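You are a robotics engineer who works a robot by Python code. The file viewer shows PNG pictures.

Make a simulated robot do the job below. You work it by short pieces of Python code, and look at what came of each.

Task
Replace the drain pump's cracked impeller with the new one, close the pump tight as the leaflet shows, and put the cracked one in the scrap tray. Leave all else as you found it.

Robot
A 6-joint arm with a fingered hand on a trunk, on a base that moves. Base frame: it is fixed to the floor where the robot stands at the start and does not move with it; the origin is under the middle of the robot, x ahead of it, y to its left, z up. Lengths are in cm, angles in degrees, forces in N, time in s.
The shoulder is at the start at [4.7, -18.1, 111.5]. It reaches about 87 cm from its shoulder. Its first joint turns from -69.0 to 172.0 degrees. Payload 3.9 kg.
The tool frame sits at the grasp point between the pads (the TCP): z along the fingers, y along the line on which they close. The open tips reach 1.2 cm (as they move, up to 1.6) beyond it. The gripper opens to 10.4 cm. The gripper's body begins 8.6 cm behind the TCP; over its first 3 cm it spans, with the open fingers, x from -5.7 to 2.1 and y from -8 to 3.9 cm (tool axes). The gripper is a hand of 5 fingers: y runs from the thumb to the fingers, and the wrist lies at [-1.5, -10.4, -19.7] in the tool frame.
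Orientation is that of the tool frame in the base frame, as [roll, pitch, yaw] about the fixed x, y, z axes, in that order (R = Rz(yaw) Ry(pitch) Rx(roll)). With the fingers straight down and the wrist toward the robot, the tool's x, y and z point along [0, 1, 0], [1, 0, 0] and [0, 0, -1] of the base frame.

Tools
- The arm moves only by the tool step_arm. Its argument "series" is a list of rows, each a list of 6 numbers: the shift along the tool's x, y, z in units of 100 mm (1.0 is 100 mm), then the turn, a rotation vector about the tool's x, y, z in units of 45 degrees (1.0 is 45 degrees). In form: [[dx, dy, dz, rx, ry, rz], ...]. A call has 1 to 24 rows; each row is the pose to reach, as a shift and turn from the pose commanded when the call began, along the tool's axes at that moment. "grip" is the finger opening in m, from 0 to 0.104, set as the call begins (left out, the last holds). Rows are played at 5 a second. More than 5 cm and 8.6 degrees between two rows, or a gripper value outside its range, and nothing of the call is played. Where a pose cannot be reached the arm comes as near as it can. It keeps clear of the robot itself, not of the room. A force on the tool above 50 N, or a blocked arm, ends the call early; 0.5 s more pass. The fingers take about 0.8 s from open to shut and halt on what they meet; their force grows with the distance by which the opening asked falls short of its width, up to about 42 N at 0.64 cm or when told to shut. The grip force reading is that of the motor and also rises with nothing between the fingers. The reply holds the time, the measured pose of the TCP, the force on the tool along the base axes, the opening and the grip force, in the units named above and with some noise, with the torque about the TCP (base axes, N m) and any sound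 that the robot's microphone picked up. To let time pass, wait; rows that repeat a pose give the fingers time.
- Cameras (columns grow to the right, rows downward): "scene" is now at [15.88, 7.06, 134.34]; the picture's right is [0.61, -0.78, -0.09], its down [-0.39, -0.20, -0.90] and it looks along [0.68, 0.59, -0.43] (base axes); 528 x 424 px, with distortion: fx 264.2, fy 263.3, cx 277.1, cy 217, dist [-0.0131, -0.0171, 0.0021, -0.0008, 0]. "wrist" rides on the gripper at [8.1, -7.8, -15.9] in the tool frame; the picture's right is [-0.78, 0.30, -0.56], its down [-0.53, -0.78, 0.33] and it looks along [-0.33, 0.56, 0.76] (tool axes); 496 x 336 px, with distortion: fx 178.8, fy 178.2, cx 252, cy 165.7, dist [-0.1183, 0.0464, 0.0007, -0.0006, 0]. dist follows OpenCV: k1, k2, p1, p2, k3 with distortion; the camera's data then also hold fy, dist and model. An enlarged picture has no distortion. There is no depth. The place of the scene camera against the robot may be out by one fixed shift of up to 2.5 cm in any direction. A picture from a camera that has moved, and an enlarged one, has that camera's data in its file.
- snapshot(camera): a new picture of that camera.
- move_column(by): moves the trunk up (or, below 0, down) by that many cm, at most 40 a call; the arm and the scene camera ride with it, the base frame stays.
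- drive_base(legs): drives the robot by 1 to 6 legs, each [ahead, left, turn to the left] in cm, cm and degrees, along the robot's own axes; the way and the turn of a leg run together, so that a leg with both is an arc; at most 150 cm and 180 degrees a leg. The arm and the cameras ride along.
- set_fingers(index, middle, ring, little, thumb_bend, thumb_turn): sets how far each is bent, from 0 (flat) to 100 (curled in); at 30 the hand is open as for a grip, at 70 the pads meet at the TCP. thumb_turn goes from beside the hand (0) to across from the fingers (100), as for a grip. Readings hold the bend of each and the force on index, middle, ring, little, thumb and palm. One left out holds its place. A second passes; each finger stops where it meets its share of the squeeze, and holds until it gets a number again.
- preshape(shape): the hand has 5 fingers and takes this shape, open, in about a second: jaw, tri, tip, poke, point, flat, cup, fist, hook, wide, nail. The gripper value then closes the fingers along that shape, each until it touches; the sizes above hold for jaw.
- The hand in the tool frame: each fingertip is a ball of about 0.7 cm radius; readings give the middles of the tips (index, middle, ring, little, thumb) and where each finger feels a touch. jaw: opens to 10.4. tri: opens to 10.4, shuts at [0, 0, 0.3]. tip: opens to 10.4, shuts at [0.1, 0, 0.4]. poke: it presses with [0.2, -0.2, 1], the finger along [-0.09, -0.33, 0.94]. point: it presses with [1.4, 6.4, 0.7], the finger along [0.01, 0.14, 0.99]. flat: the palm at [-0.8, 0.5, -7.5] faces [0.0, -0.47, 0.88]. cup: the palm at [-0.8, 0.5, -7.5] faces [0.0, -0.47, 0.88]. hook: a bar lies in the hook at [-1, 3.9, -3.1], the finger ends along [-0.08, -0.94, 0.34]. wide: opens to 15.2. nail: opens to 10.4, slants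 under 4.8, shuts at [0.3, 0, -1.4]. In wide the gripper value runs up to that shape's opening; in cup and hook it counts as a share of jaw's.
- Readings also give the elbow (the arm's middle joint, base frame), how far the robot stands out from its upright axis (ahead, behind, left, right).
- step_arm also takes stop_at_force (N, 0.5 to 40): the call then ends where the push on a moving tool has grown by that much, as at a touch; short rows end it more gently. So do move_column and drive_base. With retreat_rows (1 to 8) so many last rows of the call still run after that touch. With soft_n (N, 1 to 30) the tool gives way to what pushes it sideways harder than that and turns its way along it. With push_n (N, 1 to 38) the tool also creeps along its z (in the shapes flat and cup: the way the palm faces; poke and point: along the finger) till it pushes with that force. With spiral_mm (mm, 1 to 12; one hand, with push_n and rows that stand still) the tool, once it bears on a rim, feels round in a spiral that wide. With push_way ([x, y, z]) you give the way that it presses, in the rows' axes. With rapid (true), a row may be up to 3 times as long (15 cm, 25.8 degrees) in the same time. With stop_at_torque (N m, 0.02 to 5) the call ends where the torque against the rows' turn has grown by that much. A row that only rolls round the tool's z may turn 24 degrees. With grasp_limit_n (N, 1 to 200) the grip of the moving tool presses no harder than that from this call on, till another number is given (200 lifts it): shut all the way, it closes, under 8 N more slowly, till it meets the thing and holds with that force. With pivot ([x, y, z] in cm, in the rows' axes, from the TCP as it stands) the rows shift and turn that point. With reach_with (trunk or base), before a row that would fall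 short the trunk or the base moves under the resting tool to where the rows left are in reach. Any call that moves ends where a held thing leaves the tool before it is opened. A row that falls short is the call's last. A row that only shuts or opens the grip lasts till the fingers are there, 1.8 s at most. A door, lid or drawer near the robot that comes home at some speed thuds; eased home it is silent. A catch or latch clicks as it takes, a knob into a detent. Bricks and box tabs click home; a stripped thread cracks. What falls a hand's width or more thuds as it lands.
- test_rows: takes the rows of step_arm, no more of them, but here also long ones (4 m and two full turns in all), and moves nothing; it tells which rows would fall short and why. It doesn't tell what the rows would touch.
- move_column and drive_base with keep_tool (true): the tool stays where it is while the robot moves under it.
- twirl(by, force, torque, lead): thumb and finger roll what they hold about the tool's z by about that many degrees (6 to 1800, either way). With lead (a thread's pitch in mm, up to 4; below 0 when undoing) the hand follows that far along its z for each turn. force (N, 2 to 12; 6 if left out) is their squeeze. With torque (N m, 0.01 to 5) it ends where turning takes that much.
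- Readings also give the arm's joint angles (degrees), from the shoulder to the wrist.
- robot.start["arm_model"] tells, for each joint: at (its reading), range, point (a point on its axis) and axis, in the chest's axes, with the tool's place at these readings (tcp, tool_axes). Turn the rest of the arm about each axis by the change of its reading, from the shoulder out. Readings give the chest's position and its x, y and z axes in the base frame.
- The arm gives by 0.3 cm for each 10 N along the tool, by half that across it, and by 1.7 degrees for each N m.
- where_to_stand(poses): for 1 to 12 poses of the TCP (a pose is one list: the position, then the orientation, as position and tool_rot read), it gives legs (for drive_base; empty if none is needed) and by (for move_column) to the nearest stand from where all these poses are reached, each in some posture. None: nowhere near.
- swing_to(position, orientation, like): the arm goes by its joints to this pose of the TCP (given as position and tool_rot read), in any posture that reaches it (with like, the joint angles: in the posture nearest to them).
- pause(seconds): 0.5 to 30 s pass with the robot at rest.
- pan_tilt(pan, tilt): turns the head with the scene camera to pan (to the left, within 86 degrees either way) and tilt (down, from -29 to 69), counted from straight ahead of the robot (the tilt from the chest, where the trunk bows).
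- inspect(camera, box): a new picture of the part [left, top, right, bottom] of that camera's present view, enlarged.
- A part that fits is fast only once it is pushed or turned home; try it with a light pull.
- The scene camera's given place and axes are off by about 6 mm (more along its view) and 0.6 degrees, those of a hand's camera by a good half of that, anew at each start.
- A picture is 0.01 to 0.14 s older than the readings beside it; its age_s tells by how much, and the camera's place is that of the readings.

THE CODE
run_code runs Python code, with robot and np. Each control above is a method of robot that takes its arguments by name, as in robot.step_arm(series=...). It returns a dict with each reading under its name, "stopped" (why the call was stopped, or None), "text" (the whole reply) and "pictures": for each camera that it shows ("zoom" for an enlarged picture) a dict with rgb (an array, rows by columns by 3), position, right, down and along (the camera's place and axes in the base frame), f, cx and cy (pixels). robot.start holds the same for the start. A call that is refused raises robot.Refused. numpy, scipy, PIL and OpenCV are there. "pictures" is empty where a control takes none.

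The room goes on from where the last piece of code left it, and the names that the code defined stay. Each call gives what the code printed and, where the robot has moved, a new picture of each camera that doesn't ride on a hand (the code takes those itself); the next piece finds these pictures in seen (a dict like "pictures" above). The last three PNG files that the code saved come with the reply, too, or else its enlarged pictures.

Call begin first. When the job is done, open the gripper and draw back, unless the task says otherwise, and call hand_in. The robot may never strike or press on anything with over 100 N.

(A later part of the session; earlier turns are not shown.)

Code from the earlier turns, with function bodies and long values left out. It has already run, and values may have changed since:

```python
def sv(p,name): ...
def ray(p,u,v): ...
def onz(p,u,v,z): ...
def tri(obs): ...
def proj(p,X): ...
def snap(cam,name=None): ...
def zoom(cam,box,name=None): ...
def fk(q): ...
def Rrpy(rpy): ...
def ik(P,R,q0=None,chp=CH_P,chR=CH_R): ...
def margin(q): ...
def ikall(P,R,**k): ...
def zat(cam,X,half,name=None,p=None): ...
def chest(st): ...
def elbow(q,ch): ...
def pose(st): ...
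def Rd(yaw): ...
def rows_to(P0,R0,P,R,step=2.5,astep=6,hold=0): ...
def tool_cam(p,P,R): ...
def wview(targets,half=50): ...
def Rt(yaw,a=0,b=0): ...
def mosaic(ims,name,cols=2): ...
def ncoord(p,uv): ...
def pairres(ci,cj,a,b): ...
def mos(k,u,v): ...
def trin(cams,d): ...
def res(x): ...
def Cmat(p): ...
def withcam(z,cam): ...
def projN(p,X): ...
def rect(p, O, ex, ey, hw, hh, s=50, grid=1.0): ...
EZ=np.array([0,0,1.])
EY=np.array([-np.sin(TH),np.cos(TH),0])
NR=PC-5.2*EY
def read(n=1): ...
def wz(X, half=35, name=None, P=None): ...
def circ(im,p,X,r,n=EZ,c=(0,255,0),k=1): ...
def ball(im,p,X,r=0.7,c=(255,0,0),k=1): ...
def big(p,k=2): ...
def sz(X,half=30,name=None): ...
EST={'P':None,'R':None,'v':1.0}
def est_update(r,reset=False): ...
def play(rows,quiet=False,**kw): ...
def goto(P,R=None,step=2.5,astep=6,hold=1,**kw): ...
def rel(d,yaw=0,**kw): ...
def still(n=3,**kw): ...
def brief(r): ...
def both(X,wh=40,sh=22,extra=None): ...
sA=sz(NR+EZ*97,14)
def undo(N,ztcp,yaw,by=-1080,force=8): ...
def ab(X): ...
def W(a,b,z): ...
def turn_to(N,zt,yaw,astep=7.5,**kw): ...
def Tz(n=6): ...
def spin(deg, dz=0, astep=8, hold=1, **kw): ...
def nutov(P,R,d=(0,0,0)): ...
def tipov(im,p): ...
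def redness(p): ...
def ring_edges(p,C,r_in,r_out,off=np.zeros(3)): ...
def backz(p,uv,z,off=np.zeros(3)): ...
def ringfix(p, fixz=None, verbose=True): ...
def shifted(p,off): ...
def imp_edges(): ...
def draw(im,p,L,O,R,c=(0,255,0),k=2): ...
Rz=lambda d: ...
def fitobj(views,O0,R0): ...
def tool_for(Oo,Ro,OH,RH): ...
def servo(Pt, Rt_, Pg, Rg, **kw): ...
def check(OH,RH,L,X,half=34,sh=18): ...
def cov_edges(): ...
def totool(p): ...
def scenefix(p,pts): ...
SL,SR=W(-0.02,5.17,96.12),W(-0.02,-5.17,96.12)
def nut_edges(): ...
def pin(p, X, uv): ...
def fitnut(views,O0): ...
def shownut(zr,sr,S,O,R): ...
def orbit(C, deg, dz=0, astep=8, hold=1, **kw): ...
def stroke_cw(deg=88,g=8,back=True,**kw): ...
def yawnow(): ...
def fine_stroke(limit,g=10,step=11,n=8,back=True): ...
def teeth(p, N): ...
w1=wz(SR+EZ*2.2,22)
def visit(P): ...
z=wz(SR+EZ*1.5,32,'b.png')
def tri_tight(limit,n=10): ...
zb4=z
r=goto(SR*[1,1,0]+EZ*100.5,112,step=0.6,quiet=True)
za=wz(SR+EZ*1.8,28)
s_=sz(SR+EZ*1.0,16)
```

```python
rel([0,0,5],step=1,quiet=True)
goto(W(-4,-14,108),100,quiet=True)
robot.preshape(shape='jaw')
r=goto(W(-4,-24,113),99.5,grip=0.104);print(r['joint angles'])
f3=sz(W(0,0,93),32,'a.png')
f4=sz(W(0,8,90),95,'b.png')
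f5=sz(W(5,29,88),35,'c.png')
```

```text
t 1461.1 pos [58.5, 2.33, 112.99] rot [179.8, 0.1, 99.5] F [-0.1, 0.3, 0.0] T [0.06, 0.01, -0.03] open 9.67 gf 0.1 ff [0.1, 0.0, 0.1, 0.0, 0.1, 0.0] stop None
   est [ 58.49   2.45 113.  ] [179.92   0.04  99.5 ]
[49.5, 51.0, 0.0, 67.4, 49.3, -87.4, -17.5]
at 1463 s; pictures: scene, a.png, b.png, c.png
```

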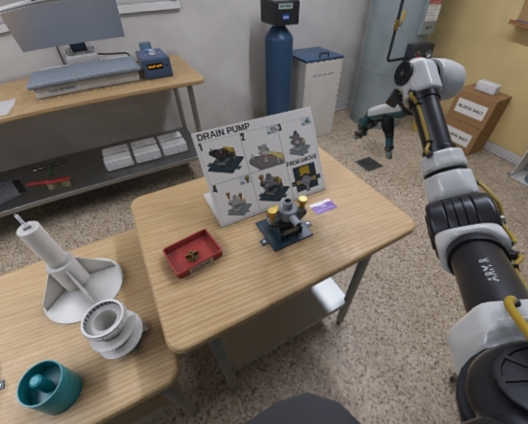

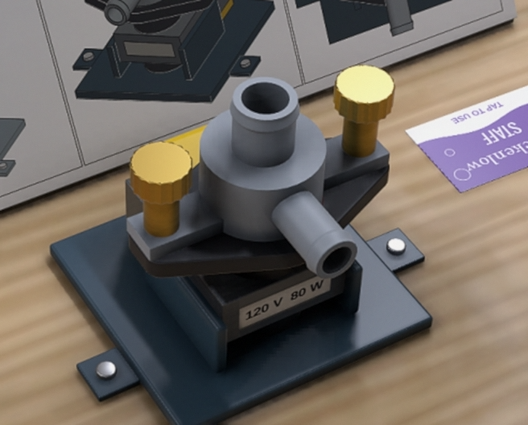

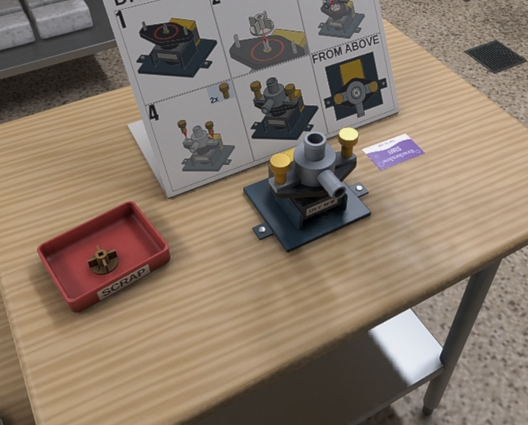

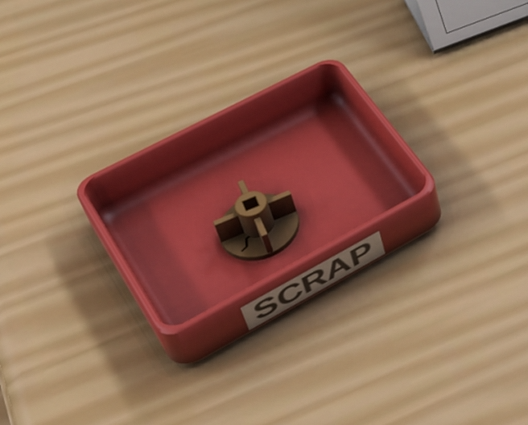

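Request:
hand_in()

```text
Handed in.
```

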